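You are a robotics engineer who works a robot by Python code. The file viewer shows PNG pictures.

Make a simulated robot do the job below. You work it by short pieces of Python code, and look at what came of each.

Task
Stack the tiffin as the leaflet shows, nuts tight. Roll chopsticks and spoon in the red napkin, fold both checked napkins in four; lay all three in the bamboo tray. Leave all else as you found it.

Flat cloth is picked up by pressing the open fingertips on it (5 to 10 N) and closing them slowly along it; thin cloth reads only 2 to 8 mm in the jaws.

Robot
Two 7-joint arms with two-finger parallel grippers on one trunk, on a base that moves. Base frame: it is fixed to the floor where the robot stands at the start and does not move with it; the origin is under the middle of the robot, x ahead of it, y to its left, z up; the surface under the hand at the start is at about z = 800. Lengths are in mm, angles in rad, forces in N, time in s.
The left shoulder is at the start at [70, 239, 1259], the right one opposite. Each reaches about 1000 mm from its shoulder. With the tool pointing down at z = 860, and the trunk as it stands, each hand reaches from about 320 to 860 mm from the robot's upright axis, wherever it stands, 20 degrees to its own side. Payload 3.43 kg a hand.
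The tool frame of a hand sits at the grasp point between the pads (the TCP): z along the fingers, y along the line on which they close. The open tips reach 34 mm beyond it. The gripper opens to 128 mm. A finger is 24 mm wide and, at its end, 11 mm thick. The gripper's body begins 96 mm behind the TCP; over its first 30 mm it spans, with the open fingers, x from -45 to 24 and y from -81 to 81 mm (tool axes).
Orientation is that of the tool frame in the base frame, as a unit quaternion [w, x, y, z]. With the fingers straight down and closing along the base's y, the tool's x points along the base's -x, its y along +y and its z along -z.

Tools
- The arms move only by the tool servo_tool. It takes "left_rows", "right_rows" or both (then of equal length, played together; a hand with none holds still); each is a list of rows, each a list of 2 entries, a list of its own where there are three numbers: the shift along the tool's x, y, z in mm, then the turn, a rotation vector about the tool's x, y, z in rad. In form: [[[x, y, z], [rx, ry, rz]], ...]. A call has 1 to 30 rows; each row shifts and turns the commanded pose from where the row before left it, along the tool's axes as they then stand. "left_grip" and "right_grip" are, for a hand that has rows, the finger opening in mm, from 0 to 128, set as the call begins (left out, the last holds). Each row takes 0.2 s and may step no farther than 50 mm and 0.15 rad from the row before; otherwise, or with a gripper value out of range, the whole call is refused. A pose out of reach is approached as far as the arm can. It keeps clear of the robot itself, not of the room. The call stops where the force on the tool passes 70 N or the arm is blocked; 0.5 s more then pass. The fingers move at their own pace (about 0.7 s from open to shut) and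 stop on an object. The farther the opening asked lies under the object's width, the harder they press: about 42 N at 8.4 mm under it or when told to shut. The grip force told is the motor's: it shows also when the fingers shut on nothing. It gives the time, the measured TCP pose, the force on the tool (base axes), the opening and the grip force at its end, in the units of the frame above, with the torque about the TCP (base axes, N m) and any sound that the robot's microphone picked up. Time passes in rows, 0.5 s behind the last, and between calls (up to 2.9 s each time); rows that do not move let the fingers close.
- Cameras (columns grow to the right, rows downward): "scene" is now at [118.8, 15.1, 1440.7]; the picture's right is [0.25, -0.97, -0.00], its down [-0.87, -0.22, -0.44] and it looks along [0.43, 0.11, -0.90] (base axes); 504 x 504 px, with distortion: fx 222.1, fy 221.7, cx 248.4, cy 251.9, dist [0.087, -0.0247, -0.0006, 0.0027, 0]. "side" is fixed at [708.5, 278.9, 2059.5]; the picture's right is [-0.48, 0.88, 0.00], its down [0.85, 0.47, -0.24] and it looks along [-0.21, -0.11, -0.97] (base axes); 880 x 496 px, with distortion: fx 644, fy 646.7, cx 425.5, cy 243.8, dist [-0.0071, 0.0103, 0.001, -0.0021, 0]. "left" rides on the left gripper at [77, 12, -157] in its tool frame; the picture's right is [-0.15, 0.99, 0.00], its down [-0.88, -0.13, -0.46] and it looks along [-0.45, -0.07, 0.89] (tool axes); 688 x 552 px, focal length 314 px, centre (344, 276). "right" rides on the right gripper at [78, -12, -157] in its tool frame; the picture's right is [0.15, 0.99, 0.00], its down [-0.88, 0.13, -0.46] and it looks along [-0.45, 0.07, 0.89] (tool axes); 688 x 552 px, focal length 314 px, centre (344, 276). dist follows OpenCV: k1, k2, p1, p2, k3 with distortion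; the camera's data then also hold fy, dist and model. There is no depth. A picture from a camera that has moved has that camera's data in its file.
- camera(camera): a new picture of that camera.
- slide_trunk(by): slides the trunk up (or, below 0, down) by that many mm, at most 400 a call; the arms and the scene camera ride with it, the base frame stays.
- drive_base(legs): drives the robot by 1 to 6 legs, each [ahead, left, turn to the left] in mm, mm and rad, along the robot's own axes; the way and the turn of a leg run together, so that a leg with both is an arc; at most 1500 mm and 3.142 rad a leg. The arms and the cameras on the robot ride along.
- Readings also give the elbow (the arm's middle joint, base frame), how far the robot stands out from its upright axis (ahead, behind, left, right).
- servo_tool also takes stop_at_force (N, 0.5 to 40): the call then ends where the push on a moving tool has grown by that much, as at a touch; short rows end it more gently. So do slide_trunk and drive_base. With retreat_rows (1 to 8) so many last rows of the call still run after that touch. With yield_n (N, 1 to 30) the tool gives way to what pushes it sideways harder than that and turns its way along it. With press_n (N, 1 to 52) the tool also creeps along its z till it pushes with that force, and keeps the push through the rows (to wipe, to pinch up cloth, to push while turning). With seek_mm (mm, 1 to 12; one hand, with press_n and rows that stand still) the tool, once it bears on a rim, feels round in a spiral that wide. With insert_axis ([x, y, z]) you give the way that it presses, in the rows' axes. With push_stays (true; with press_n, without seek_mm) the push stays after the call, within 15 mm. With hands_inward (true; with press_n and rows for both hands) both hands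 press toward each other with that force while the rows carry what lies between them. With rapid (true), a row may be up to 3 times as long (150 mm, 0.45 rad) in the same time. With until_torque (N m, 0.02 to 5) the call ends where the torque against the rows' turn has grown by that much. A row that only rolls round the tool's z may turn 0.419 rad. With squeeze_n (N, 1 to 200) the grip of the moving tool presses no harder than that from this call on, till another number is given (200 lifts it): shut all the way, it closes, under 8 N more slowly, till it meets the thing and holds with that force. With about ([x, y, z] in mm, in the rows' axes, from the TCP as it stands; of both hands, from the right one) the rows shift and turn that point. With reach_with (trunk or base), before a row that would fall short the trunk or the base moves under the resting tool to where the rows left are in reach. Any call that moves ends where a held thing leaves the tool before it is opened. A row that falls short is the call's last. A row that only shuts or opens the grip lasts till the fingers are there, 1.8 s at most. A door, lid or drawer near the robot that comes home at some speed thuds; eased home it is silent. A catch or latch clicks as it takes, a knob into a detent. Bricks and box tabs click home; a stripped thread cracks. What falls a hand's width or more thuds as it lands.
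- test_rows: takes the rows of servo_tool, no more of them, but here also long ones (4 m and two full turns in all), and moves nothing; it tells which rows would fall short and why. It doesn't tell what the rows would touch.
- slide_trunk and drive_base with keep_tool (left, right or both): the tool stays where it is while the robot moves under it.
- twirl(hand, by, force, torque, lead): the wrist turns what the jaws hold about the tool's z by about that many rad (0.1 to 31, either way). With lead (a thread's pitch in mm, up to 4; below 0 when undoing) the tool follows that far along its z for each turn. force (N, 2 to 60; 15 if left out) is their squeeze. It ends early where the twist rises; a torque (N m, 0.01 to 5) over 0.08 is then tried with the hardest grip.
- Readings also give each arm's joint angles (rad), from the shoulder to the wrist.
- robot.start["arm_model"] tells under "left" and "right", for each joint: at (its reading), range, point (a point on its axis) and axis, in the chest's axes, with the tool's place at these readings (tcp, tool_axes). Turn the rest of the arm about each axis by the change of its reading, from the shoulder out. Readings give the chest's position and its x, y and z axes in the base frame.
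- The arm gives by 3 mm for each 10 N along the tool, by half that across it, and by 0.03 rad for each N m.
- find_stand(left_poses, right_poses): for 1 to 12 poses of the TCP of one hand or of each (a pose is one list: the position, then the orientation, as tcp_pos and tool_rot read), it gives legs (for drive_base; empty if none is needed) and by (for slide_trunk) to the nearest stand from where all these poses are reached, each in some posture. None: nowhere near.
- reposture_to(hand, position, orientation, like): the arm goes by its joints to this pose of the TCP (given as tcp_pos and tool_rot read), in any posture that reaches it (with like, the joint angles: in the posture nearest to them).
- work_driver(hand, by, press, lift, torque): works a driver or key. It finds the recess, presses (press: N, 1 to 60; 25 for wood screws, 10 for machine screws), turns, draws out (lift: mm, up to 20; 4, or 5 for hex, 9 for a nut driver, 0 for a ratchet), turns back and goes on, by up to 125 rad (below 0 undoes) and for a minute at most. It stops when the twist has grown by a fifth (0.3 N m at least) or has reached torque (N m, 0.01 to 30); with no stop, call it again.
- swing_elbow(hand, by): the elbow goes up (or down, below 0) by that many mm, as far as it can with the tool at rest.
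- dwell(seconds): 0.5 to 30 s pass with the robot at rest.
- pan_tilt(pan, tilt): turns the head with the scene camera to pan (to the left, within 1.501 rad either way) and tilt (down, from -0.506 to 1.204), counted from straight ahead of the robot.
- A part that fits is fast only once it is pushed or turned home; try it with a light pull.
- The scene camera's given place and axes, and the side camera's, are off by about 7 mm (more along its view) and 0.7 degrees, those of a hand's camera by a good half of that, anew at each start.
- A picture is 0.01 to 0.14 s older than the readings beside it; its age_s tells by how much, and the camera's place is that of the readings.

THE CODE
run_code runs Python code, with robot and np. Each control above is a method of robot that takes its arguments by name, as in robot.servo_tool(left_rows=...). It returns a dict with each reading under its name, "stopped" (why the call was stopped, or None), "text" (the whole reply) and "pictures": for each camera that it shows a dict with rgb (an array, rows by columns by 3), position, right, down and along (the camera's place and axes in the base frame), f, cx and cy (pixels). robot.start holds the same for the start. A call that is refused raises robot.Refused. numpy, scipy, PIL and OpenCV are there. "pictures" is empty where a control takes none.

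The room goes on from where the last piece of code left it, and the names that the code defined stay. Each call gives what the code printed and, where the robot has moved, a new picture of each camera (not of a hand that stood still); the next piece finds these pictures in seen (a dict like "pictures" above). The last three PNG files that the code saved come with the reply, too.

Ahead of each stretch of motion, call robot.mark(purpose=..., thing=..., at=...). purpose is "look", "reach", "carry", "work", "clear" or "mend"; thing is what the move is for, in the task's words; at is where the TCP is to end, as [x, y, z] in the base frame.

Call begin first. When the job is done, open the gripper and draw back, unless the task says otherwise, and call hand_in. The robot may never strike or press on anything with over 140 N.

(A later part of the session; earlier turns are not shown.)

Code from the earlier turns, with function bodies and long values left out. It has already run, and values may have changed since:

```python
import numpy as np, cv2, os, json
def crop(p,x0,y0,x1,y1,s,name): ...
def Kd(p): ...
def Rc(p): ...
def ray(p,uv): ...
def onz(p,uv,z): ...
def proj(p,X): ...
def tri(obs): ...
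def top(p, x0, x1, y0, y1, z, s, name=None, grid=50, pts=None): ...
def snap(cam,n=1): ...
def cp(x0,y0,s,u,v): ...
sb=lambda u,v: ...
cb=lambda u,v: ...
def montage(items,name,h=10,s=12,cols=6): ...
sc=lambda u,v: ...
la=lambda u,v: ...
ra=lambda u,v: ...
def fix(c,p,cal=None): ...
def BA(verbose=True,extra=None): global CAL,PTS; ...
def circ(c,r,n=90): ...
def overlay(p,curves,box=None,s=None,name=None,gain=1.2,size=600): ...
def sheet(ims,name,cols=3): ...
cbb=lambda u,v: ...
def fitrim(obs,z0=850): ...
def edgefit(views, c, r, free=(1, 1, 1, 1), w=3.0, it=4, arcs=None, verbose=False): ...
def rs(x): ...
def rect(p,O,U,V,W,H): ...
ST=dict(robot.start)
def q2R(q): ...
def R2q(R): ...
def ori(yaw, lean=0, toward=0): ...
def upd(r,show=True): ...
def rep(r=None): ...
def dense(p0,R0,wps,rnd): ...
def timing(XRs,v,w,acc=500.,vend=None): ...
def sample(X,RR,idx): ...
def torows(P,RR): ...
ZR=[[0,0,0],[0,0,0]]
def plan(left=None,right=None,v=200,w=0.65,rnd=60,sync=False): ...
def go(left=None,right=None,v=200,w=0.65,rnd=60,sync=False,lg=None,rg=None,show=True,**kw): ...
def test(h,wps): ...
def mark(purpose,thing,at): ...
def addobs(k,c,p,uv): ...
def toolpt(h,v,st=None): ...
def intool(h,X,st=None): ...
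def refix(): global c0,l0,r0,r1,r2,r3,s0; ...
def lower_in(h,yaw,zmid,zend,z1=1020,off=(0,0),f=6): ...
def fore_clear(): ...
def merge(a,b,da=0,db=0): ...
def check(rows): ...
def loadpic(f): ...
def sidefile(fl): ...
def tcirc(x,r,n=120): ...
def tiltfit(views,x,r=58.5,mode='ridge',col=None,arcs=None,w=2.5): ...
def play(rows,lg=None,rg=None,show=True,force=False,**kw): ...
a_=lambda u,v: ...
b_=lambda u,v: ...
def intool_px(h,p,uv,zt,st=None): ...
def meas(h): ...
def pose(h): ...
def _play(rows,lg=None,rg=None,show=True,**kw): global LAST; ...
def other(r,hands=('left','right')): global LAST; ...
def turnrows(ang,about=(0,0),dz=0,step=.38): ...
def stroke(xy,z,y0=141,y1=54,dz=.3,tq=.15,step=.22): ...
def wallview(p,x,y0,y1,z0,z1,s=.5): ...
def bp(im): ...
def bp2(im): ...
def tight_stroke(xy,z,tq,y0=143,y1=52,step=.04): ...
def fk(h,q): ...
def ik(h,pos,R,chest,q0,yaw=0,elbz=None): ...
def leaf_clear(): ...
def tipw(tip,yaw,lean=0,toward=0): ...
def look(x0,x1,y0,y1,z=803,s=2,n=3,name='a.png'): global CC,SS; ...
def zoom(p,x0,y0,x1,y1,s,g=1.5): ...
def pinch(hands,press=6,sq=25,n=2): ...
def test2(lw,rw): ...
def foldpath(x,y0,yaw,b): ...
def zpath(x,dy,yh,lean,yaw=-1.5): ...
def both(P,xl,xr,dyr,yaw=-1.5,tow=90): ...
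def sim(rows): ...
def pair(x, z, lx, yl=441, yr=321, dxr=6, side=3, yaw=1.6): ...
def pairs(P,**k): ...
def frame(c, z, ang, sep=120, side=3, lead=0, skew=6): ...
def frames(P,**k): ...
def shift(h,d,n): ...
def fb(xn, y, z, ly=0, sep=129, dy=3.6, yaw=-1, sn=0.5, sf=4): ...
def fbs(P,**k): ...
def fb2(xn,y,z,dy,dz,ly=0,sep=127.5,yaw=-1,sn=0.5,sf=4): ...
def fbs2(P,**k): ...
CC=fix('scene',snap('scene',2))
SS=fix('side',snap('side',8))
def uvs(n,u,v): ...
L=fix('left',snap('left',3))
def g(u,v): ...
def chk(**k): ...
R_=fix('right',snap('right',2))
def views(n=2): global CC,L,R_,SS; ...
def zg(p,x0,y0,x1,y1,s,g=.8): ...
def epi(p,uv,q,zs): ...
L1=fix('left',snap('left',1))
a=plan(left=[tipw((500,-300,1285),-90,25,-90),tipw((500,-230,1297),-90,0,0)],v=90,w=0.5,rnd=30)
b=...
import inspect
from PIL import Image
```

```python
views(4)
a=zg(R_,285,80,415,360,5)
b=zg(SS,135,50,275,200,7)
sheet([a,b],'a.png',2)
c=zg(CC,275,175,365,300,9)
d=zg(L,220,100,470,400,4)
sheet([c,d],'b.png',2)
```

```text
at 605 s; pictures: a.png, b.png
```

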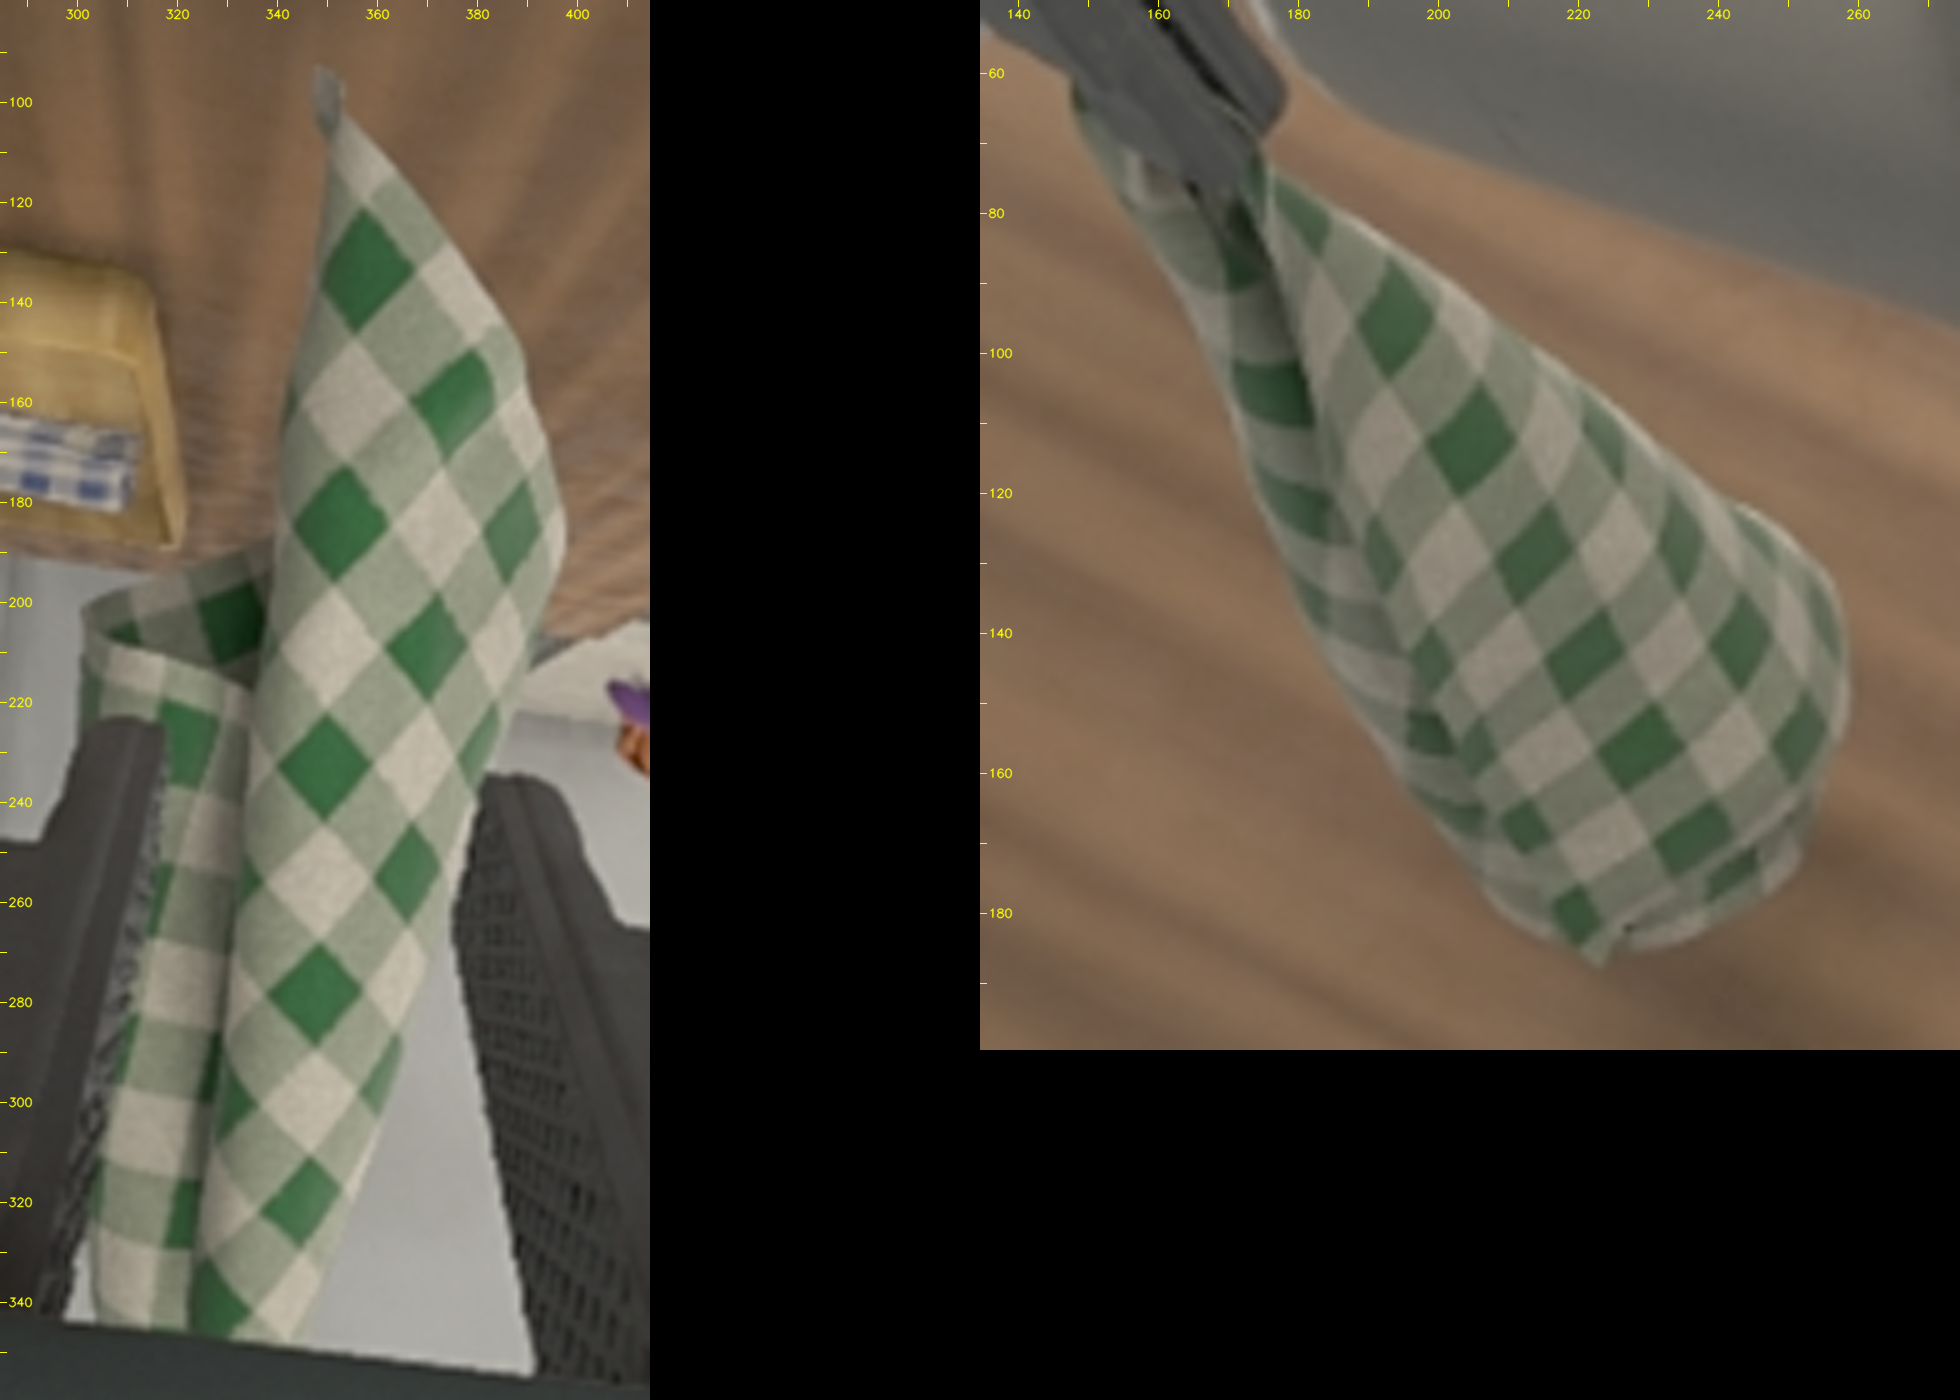

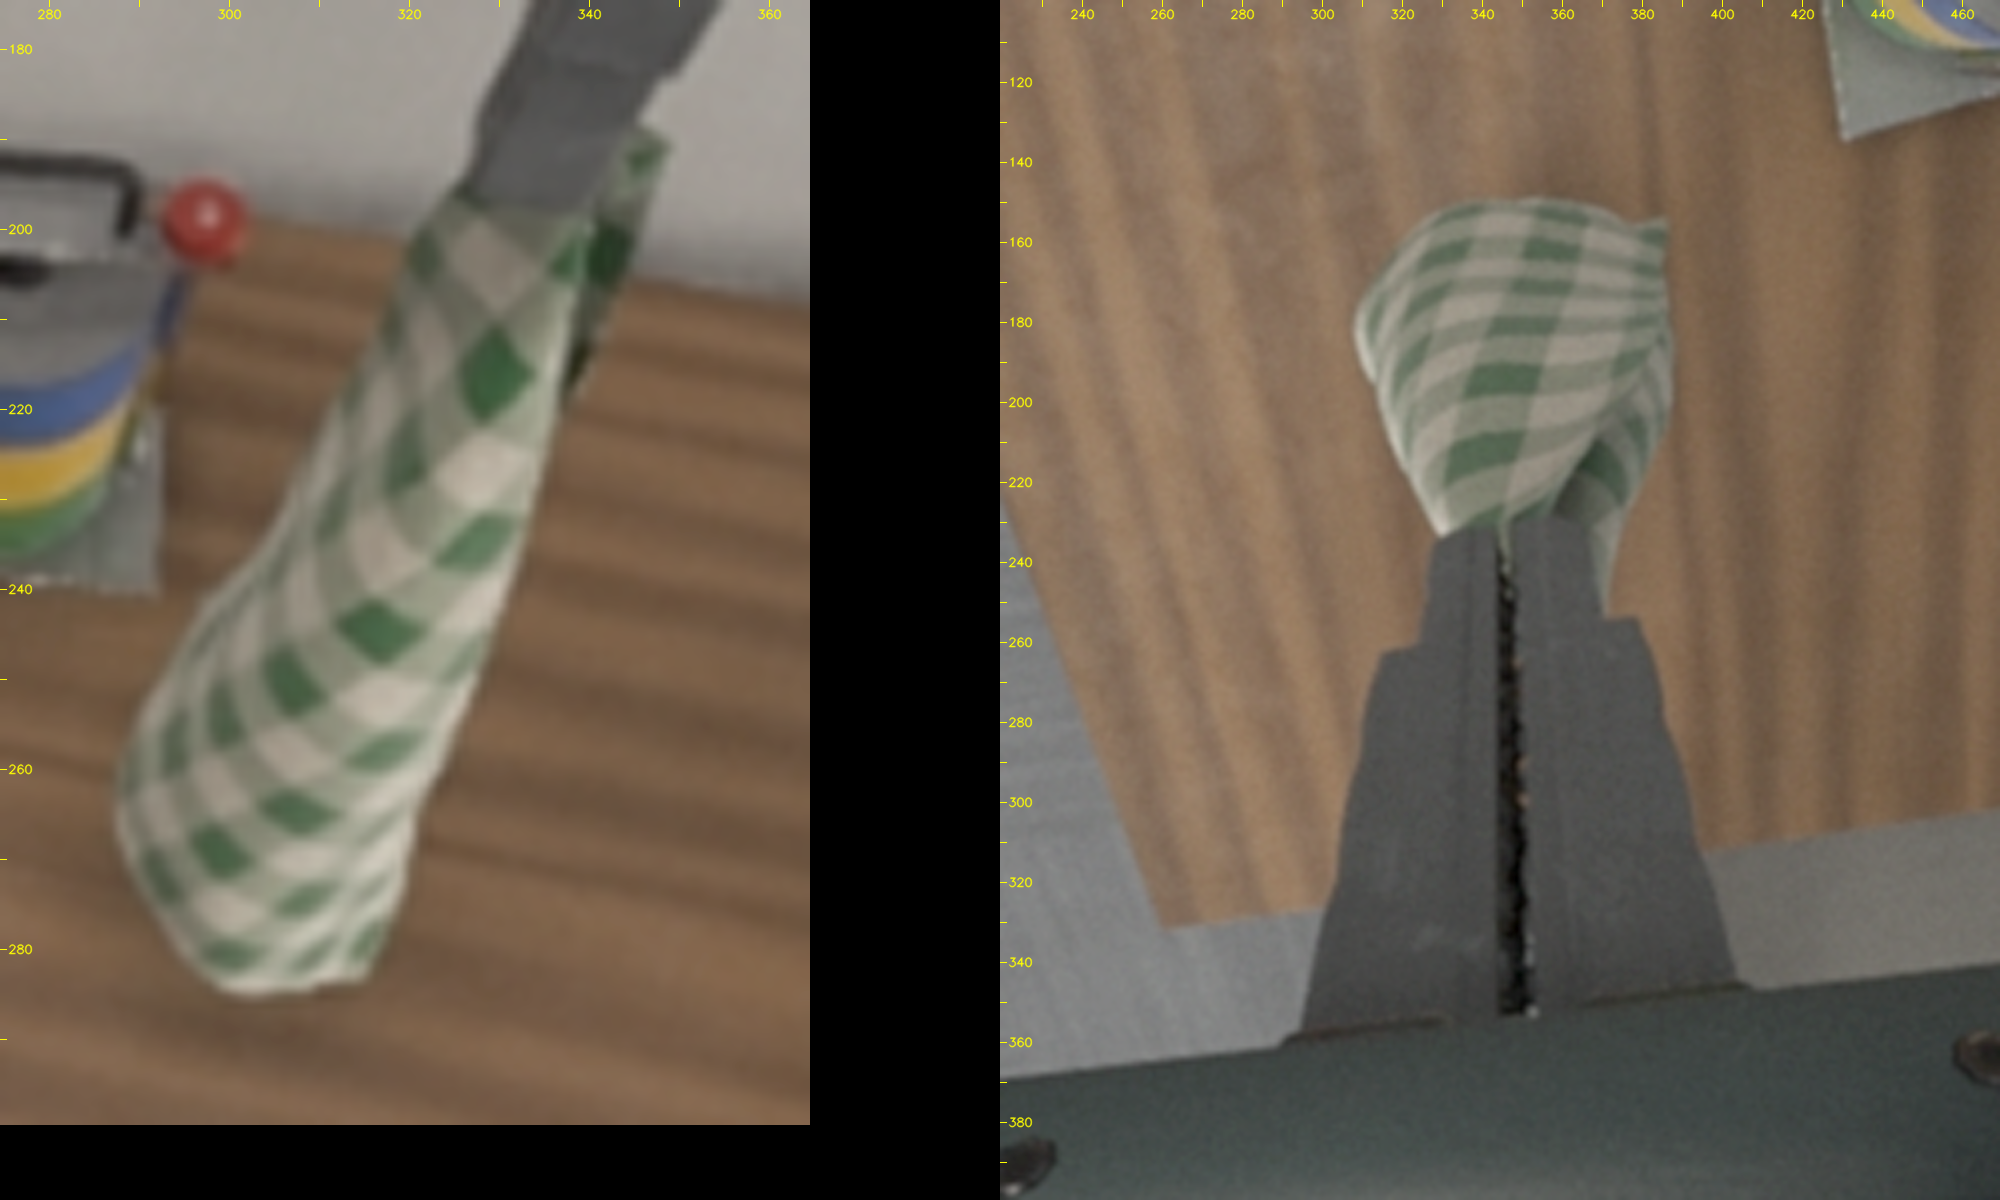

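```python
print(tri([(SS,(222.5,187.5)),(L,(386,154))]))
print(tri([(SS,(222.5,187.5)),(L,(386,154)),(R_,(301.5,201))]))
X=tri([(SS,(222.5,187.5)),(L,(386,154))])
X=X[0] if isinstance(X,tuple) else X
print('in R',proj(R_,X),'in CC',proj(CC,X))
print(tri([(SS,(251,173)),(R_,(349,93))]))
print(tri([(CC,(315,283)),(R_,(349,93))]))
a=zg(R_,292,180,352,260,14)
b=zg(SS,195,140,262,195,14)
sheet([a,b],'a.png',2)
c=zg(L,330,140,400,260,9)
d=zg(SS,140,52,205,130,13)
sheet([c,d],'b.png',2)
print(SS['position'],CC['position'],L['position'],R_['position'])
```

```text
(array([ 562.42421389, -211.01917031,  997.56773755]), [0.2, 0.2])
(array([ 562.32779803, -215.08321527,  983.02932418]), [3.0, 2.8, 1.1])
in R [300.3500081  212.42551768] in CC [296.83348677 240.51202325]
(array([ 502.40219547, -248.30283772,  844.62317616]), [14.2, 14.2])
(array([ 502.68919212, -311.34092801,  865.54807276]), [15.4, 15.4])
[ 710.98663374  277.61730583 2055.05525823] [ 184.10516963 -144.34111627 1626.08844505] [ 509.55304263 -150.09966992 1489.59825603] [ 520.58497317 -670.82099037 1042.31898869]
at 605 s; pictures: a.png, b.png
```

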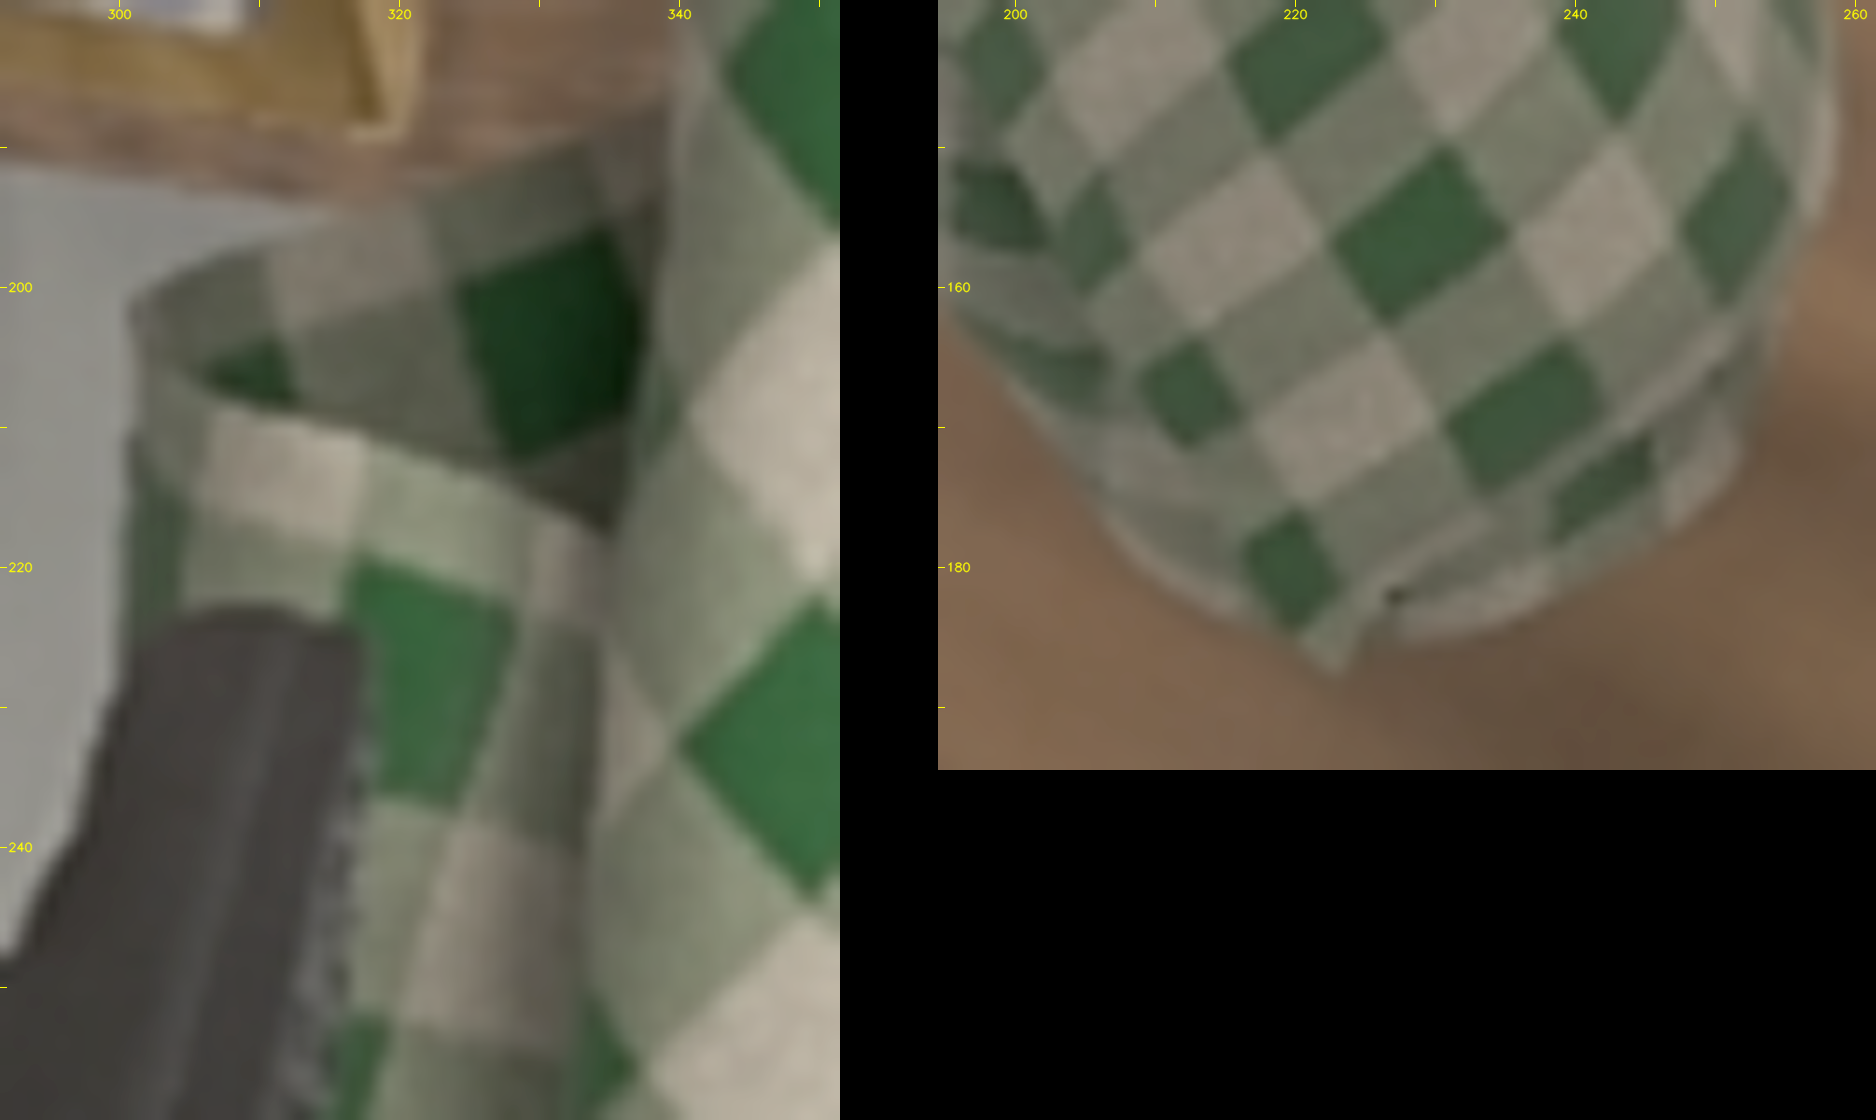

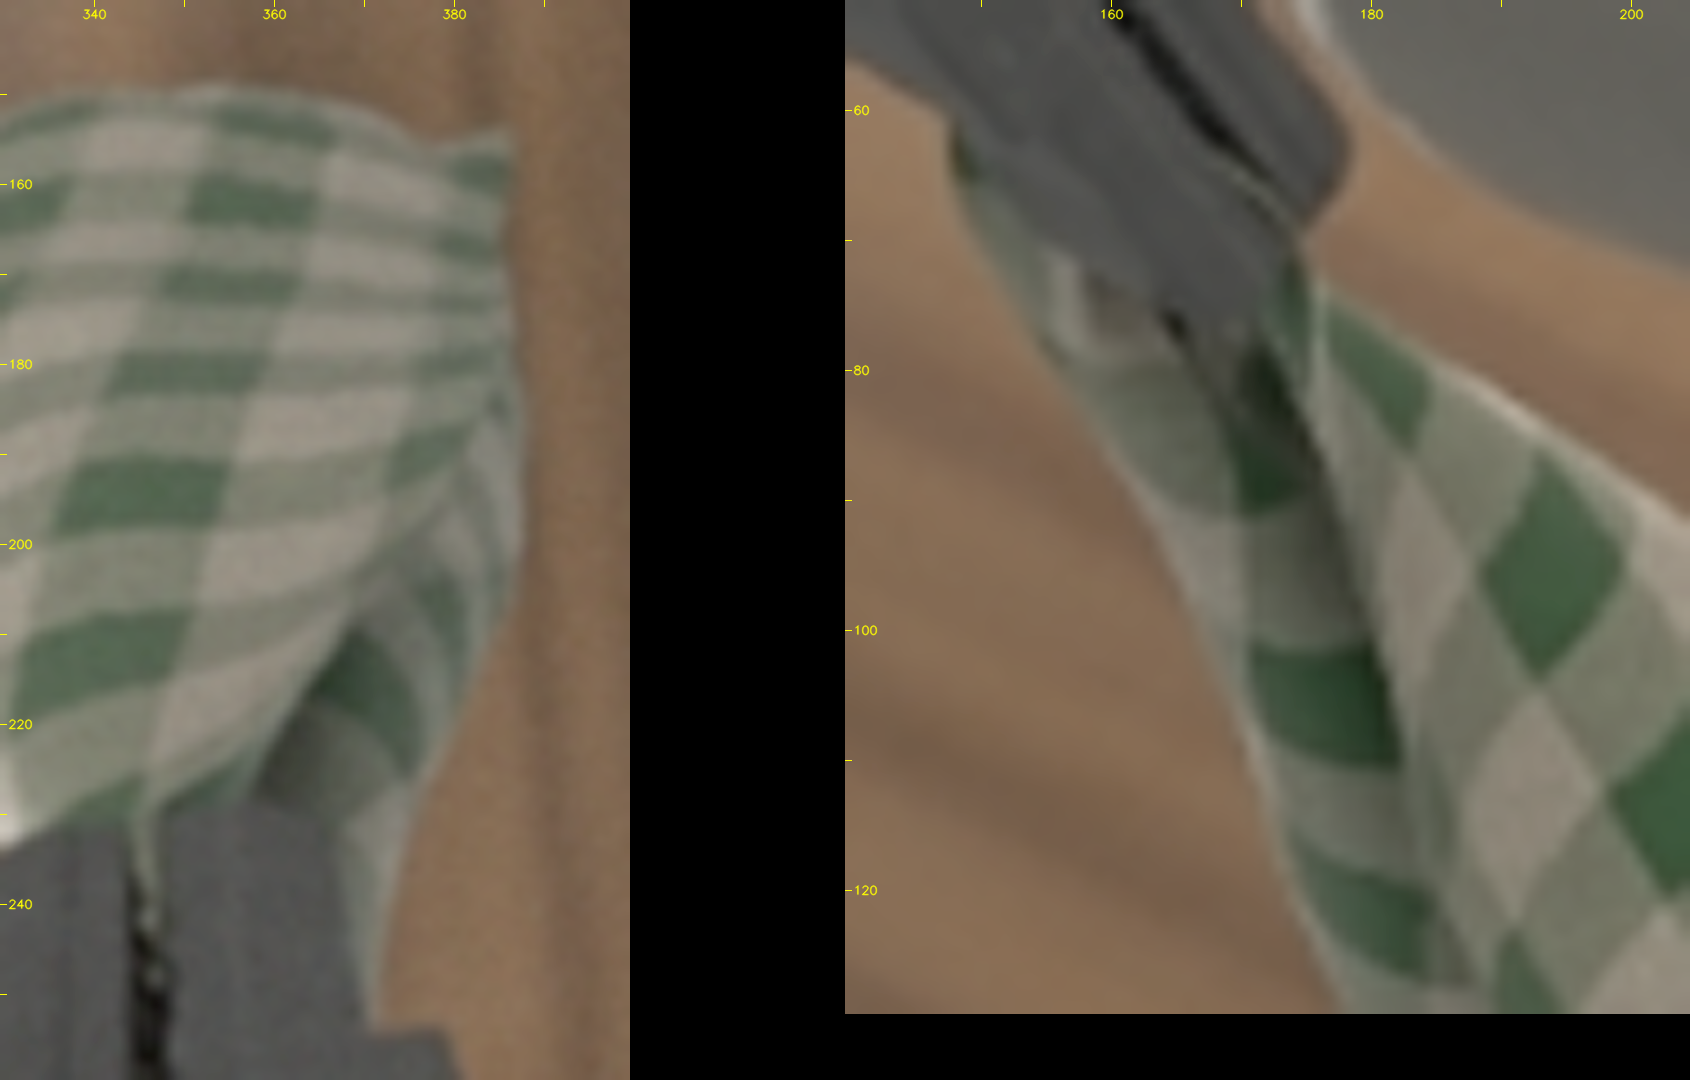

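```python
print(ST if not callable(ST) else ST())
for h in('left','right'):
    m=robot.start['arm_model'][h]
    js=m['joints'] if 'joints' in m else m
    try:
        print(h,[(np.round(j['range'],2).tolist()) for j in js])
    except Exception as e: print(m)
pts={'A':((222.5,187.5),(386,154)),'g1':((219.5,180.3),(382,159)),'g2':((212.3,167.5),(381.5,166.5)),'g3':((205.5,156),(381,172.5)),
'c1':((223.3,169.5),(372.5,165.5)),'G1':((236.3,169.3),(358,162.3)),'G2':((228.7,156.3),(355,171)),'G0':((236.3,169.3),(359.5,153)),'c0':((223.3,169.5),(372.5,157.5)),'G3':((228.7,156.3),(358,162.3))}
for k,(a,b) in pts.items():
    X,e=tri([(SS,a),(L,b)]);print(k,X.round(1),e)
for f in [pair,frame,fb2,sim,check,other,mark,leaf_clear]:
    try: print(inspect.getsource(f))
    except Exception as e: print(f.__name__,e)
```

```text
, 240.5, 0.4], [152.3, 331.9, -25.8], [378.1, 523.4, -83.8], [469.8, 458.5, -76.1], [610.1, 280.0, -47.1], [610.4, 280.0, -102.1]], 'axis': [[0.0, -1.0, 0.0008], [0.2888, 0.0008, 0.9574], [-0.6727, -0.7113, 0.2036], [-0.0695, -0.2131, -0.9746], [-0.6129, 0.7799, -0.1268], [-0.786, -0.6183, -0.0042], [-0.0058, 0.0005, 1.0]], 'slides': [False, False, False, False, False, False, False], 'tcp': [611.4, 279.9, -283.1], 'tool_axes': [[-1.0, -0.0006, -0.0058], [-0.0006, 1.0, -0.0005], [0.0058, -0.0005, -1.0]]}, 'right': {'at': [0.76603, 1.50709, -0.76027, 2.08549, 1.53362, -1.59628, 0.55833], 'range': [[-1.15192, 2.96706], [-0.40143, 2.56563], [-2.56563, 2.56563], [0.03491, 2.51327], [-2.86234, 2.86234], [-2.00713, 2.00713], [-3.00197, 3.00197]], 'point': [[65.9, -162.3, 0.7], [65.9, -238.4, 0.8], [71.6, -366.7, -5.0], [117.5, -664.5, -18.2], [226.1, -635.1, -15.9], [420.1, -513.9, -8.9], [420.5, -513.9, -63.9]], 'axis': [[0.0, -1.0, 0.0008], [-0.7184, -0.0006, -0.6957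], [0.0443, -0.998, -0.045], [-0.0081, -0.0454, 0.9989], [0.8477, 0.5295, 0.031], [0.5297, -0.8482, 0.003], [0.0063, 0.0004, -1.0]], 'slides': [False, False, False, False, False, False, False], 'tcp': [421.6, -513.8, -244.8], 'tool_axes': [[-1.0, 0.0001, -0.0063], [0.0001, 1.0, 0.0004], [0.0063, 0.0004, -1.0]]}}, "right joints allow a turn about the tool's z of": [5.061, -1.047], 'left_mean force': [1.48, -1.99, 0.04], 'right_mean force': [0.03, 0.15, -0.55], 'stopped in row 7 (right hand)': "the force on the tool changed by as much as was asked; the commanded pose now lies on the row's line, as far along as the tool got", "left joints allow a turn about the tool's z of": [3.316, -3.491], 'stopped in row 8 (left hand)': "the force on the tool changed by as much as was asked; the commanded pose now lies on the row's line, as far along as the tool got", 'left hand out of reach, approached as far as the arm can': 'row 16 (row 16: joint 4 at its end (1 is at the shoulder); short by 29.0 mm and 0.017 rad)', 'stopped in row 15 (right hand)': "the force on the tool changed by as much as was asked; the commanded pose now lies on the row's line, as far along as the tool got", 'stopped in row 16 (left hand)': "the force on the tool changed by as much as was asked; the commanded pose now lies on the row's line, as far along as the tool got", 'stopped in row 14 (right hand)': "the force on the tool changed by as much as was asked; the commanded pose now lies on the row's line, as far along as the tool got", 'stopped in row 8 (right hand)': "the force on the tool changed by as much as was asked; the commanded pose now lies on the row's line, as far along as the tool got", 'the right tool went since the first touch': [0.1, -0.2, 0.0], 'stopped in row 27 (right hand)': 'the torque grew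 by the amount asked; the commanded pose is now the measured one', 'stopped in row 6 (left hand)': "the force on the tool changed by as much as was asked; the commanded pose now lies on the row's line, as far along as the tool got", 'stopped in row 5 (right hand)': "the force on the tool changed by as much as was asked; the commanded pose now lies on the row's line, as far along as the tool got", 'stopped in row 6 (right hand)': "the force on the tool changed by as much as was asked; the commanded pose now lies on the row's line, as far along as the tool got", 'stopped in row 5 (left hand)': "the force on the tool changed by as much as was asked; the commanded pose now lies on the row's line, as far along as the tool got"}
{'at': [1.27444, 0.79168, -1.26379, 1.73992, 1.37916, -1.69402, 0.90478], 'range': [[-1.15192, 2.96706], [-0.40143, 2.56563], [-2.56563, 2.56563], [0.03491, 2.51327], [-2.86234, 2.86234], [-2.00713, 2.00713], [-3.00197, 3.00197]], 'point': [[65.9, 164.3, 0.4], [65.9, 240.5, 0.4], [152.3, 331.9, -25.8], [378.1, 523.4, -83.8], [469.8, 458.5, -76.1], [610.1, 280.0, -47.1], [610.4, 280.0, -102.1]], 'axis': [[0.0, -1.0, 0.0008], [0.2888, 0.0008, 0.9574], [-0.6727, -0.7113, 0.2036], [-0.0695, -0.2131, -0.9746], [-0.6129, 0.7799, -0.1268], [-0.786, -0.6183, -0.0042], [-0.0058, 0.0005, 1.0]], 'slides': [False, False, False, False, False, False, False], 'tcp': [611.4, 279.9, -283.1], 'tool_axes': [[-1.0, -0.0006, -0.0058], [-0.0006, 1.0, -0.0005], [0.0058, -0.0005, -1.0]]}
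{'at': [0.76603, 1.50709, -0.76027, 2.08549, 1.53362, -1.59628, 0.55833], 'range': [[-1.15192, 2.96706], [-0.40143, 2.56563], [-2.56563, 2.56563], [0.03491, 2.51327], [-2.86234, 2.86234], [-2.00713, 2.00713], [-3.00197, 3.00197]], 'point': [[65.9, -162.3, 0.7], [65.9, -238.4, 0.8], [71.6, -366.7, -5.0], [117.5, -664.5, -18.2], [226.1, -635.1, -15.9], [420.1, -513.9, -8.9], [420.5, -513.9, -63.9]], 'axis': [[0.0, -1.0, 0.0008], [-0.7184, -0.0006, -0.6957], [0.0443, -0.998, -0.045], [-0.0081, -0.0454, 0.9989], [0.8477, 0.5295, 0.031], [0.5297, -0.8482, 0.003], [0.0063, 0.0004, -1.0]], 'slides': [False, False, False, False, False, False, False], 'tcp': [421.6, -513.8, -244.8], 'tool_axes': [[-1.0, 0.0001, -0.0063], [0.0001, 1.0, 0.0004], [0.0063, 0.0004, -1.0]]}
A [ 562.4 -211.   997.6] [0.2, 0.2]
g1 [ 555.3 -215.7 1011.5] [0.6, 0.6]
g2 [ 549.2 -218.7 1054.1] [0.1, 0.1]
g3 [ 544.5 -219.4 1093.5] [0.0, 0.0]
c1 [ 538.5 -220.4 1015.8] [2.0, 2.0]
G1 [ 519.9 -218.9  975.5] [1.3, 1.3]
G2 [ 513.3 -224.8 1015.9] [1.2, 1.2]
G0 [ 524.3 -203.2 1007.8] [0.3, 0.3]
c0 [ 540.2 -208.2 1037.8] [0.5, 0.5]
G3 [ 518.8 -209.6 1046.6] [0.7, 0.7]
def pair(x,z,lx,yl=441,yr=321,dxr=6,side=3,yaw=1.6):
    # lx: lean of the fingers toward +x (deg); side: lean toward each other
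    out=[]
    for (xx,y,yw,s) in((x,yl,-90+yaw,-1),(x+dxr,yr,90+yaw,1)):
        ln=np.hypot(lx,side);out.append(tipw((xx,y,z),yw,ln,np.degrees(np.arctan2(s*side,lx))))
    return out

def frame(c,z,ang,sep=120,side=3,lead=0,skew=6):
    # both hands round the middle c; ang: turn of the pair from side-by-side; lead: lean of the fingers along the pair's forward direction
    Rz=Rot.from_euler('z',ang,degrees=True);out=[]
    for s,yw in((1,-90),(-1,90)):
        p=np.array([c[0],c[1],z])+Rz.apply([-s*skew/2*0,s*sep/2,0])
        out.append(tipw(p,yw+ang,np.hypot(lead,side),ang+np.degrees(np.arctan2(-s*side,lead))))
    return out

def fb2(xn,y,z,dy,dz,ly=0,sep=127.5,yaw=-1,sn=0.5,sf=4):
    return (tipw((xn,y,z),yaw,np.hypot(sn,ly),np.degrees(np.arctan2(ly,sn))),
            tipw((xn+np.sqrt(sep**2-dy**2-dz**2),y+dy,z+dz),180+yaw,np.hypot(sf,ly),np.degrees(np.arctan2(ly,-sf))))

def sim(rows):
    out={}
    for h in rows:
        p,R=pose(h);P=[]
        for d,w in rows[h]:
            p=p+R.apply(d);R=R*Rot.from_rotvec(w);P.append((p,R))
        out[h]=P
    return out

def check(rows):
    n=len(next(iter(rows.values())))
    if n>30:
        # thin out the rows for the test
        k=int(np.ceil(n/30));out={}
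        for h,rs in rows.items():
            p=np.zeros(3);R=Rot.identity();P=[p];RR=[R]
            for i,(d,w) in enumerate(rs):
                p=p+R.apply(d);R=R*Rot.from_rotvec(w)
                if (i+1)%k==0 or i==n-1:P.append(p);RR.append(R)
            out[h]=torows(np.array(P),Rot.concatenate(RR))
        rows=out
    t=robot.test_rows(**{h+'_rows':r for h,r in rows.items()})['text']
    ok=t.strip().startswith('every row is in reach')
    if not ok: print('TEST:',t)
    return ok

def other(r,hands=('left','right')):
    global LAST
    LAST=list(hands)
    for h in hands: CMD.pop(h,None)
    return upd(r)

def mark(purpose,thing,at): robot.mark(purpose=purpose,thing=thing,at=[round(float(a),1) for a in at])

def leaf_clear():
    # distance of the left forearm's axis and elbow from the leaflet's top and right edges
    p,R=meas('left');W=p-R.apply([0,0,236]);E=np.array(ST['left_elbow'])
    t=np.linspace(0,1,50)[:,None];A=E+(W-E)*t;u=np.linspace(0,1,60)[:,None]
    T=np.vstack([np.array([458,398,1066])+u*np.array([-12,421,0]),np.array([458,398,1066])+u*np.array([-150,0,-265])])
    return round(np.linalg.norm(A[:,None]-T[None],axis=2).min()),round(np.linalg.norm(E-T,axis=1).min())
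at 605 s; pictures: none, as the robot has not moved
```

```python
Ltip=np.array([499.5,-228.2,1297.])
lw=[tipw(Ltip,-170)]
rw=[tipw((530,-362,1018),90,82.5,90)]
# final spread pose, tested only
print(test2(lw+[tipw(Ltip,-220,10,-90),tipw((500,-120,1230),-270,50,-90)], rw+[tipw((527,-270,1012),90,82.5,90),tipw((500,-440,1230),90,0,90)]))
mark('reach','green checked napkin',rw[-1][0])
r=go(left=lw,right=rw,v=120,w=0.55,sync=True,rg=26)
r=robot.dwell(seconds=1.0)
views(3)
a=zg(R_,270,110,420,330,6)
b=zg(SS,135,50,275,200,6)
sheet([a,b],'a.png',2)
c=zg(CC,275,175,375,300,8)
d=zg(L,240,120,460,380,4)
sheet([c,d],'b.png',2)
```

```text
left hand would fall short: row 3 (row 3: joint 7 at its end (1 is at the shoulder); short by 27.0 mm and 0.192 rad; another posture of the arm reaches the last pose; with reach_with the robot looks for a place from which the rows are in reach)
t=608.5 stop=None
 left p=[499.3, -227.1, 1331.1] yaw=-169.9 z=[ 0.    -0.004 -1.   ] F=[-0.7, 0.3, -0.7] T=[-0.05, -0.14, 0.03] w=1.8 gf=25.1 elb=[537.0, 112.0, 1578.0]
 right p=[530.4, -397.6, 1022.0] yaw=90.3 z=[-0.005  0.99  -0.139] F=[2.0, -1.1, 2.2] T=[-0.41, 0.06, 0.39] w=27.5 gf=0.1 elb=[250.0, -738.0, 1216.0]
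at 610 s; pictures: scene, right, left, side, a.png, b.png
```

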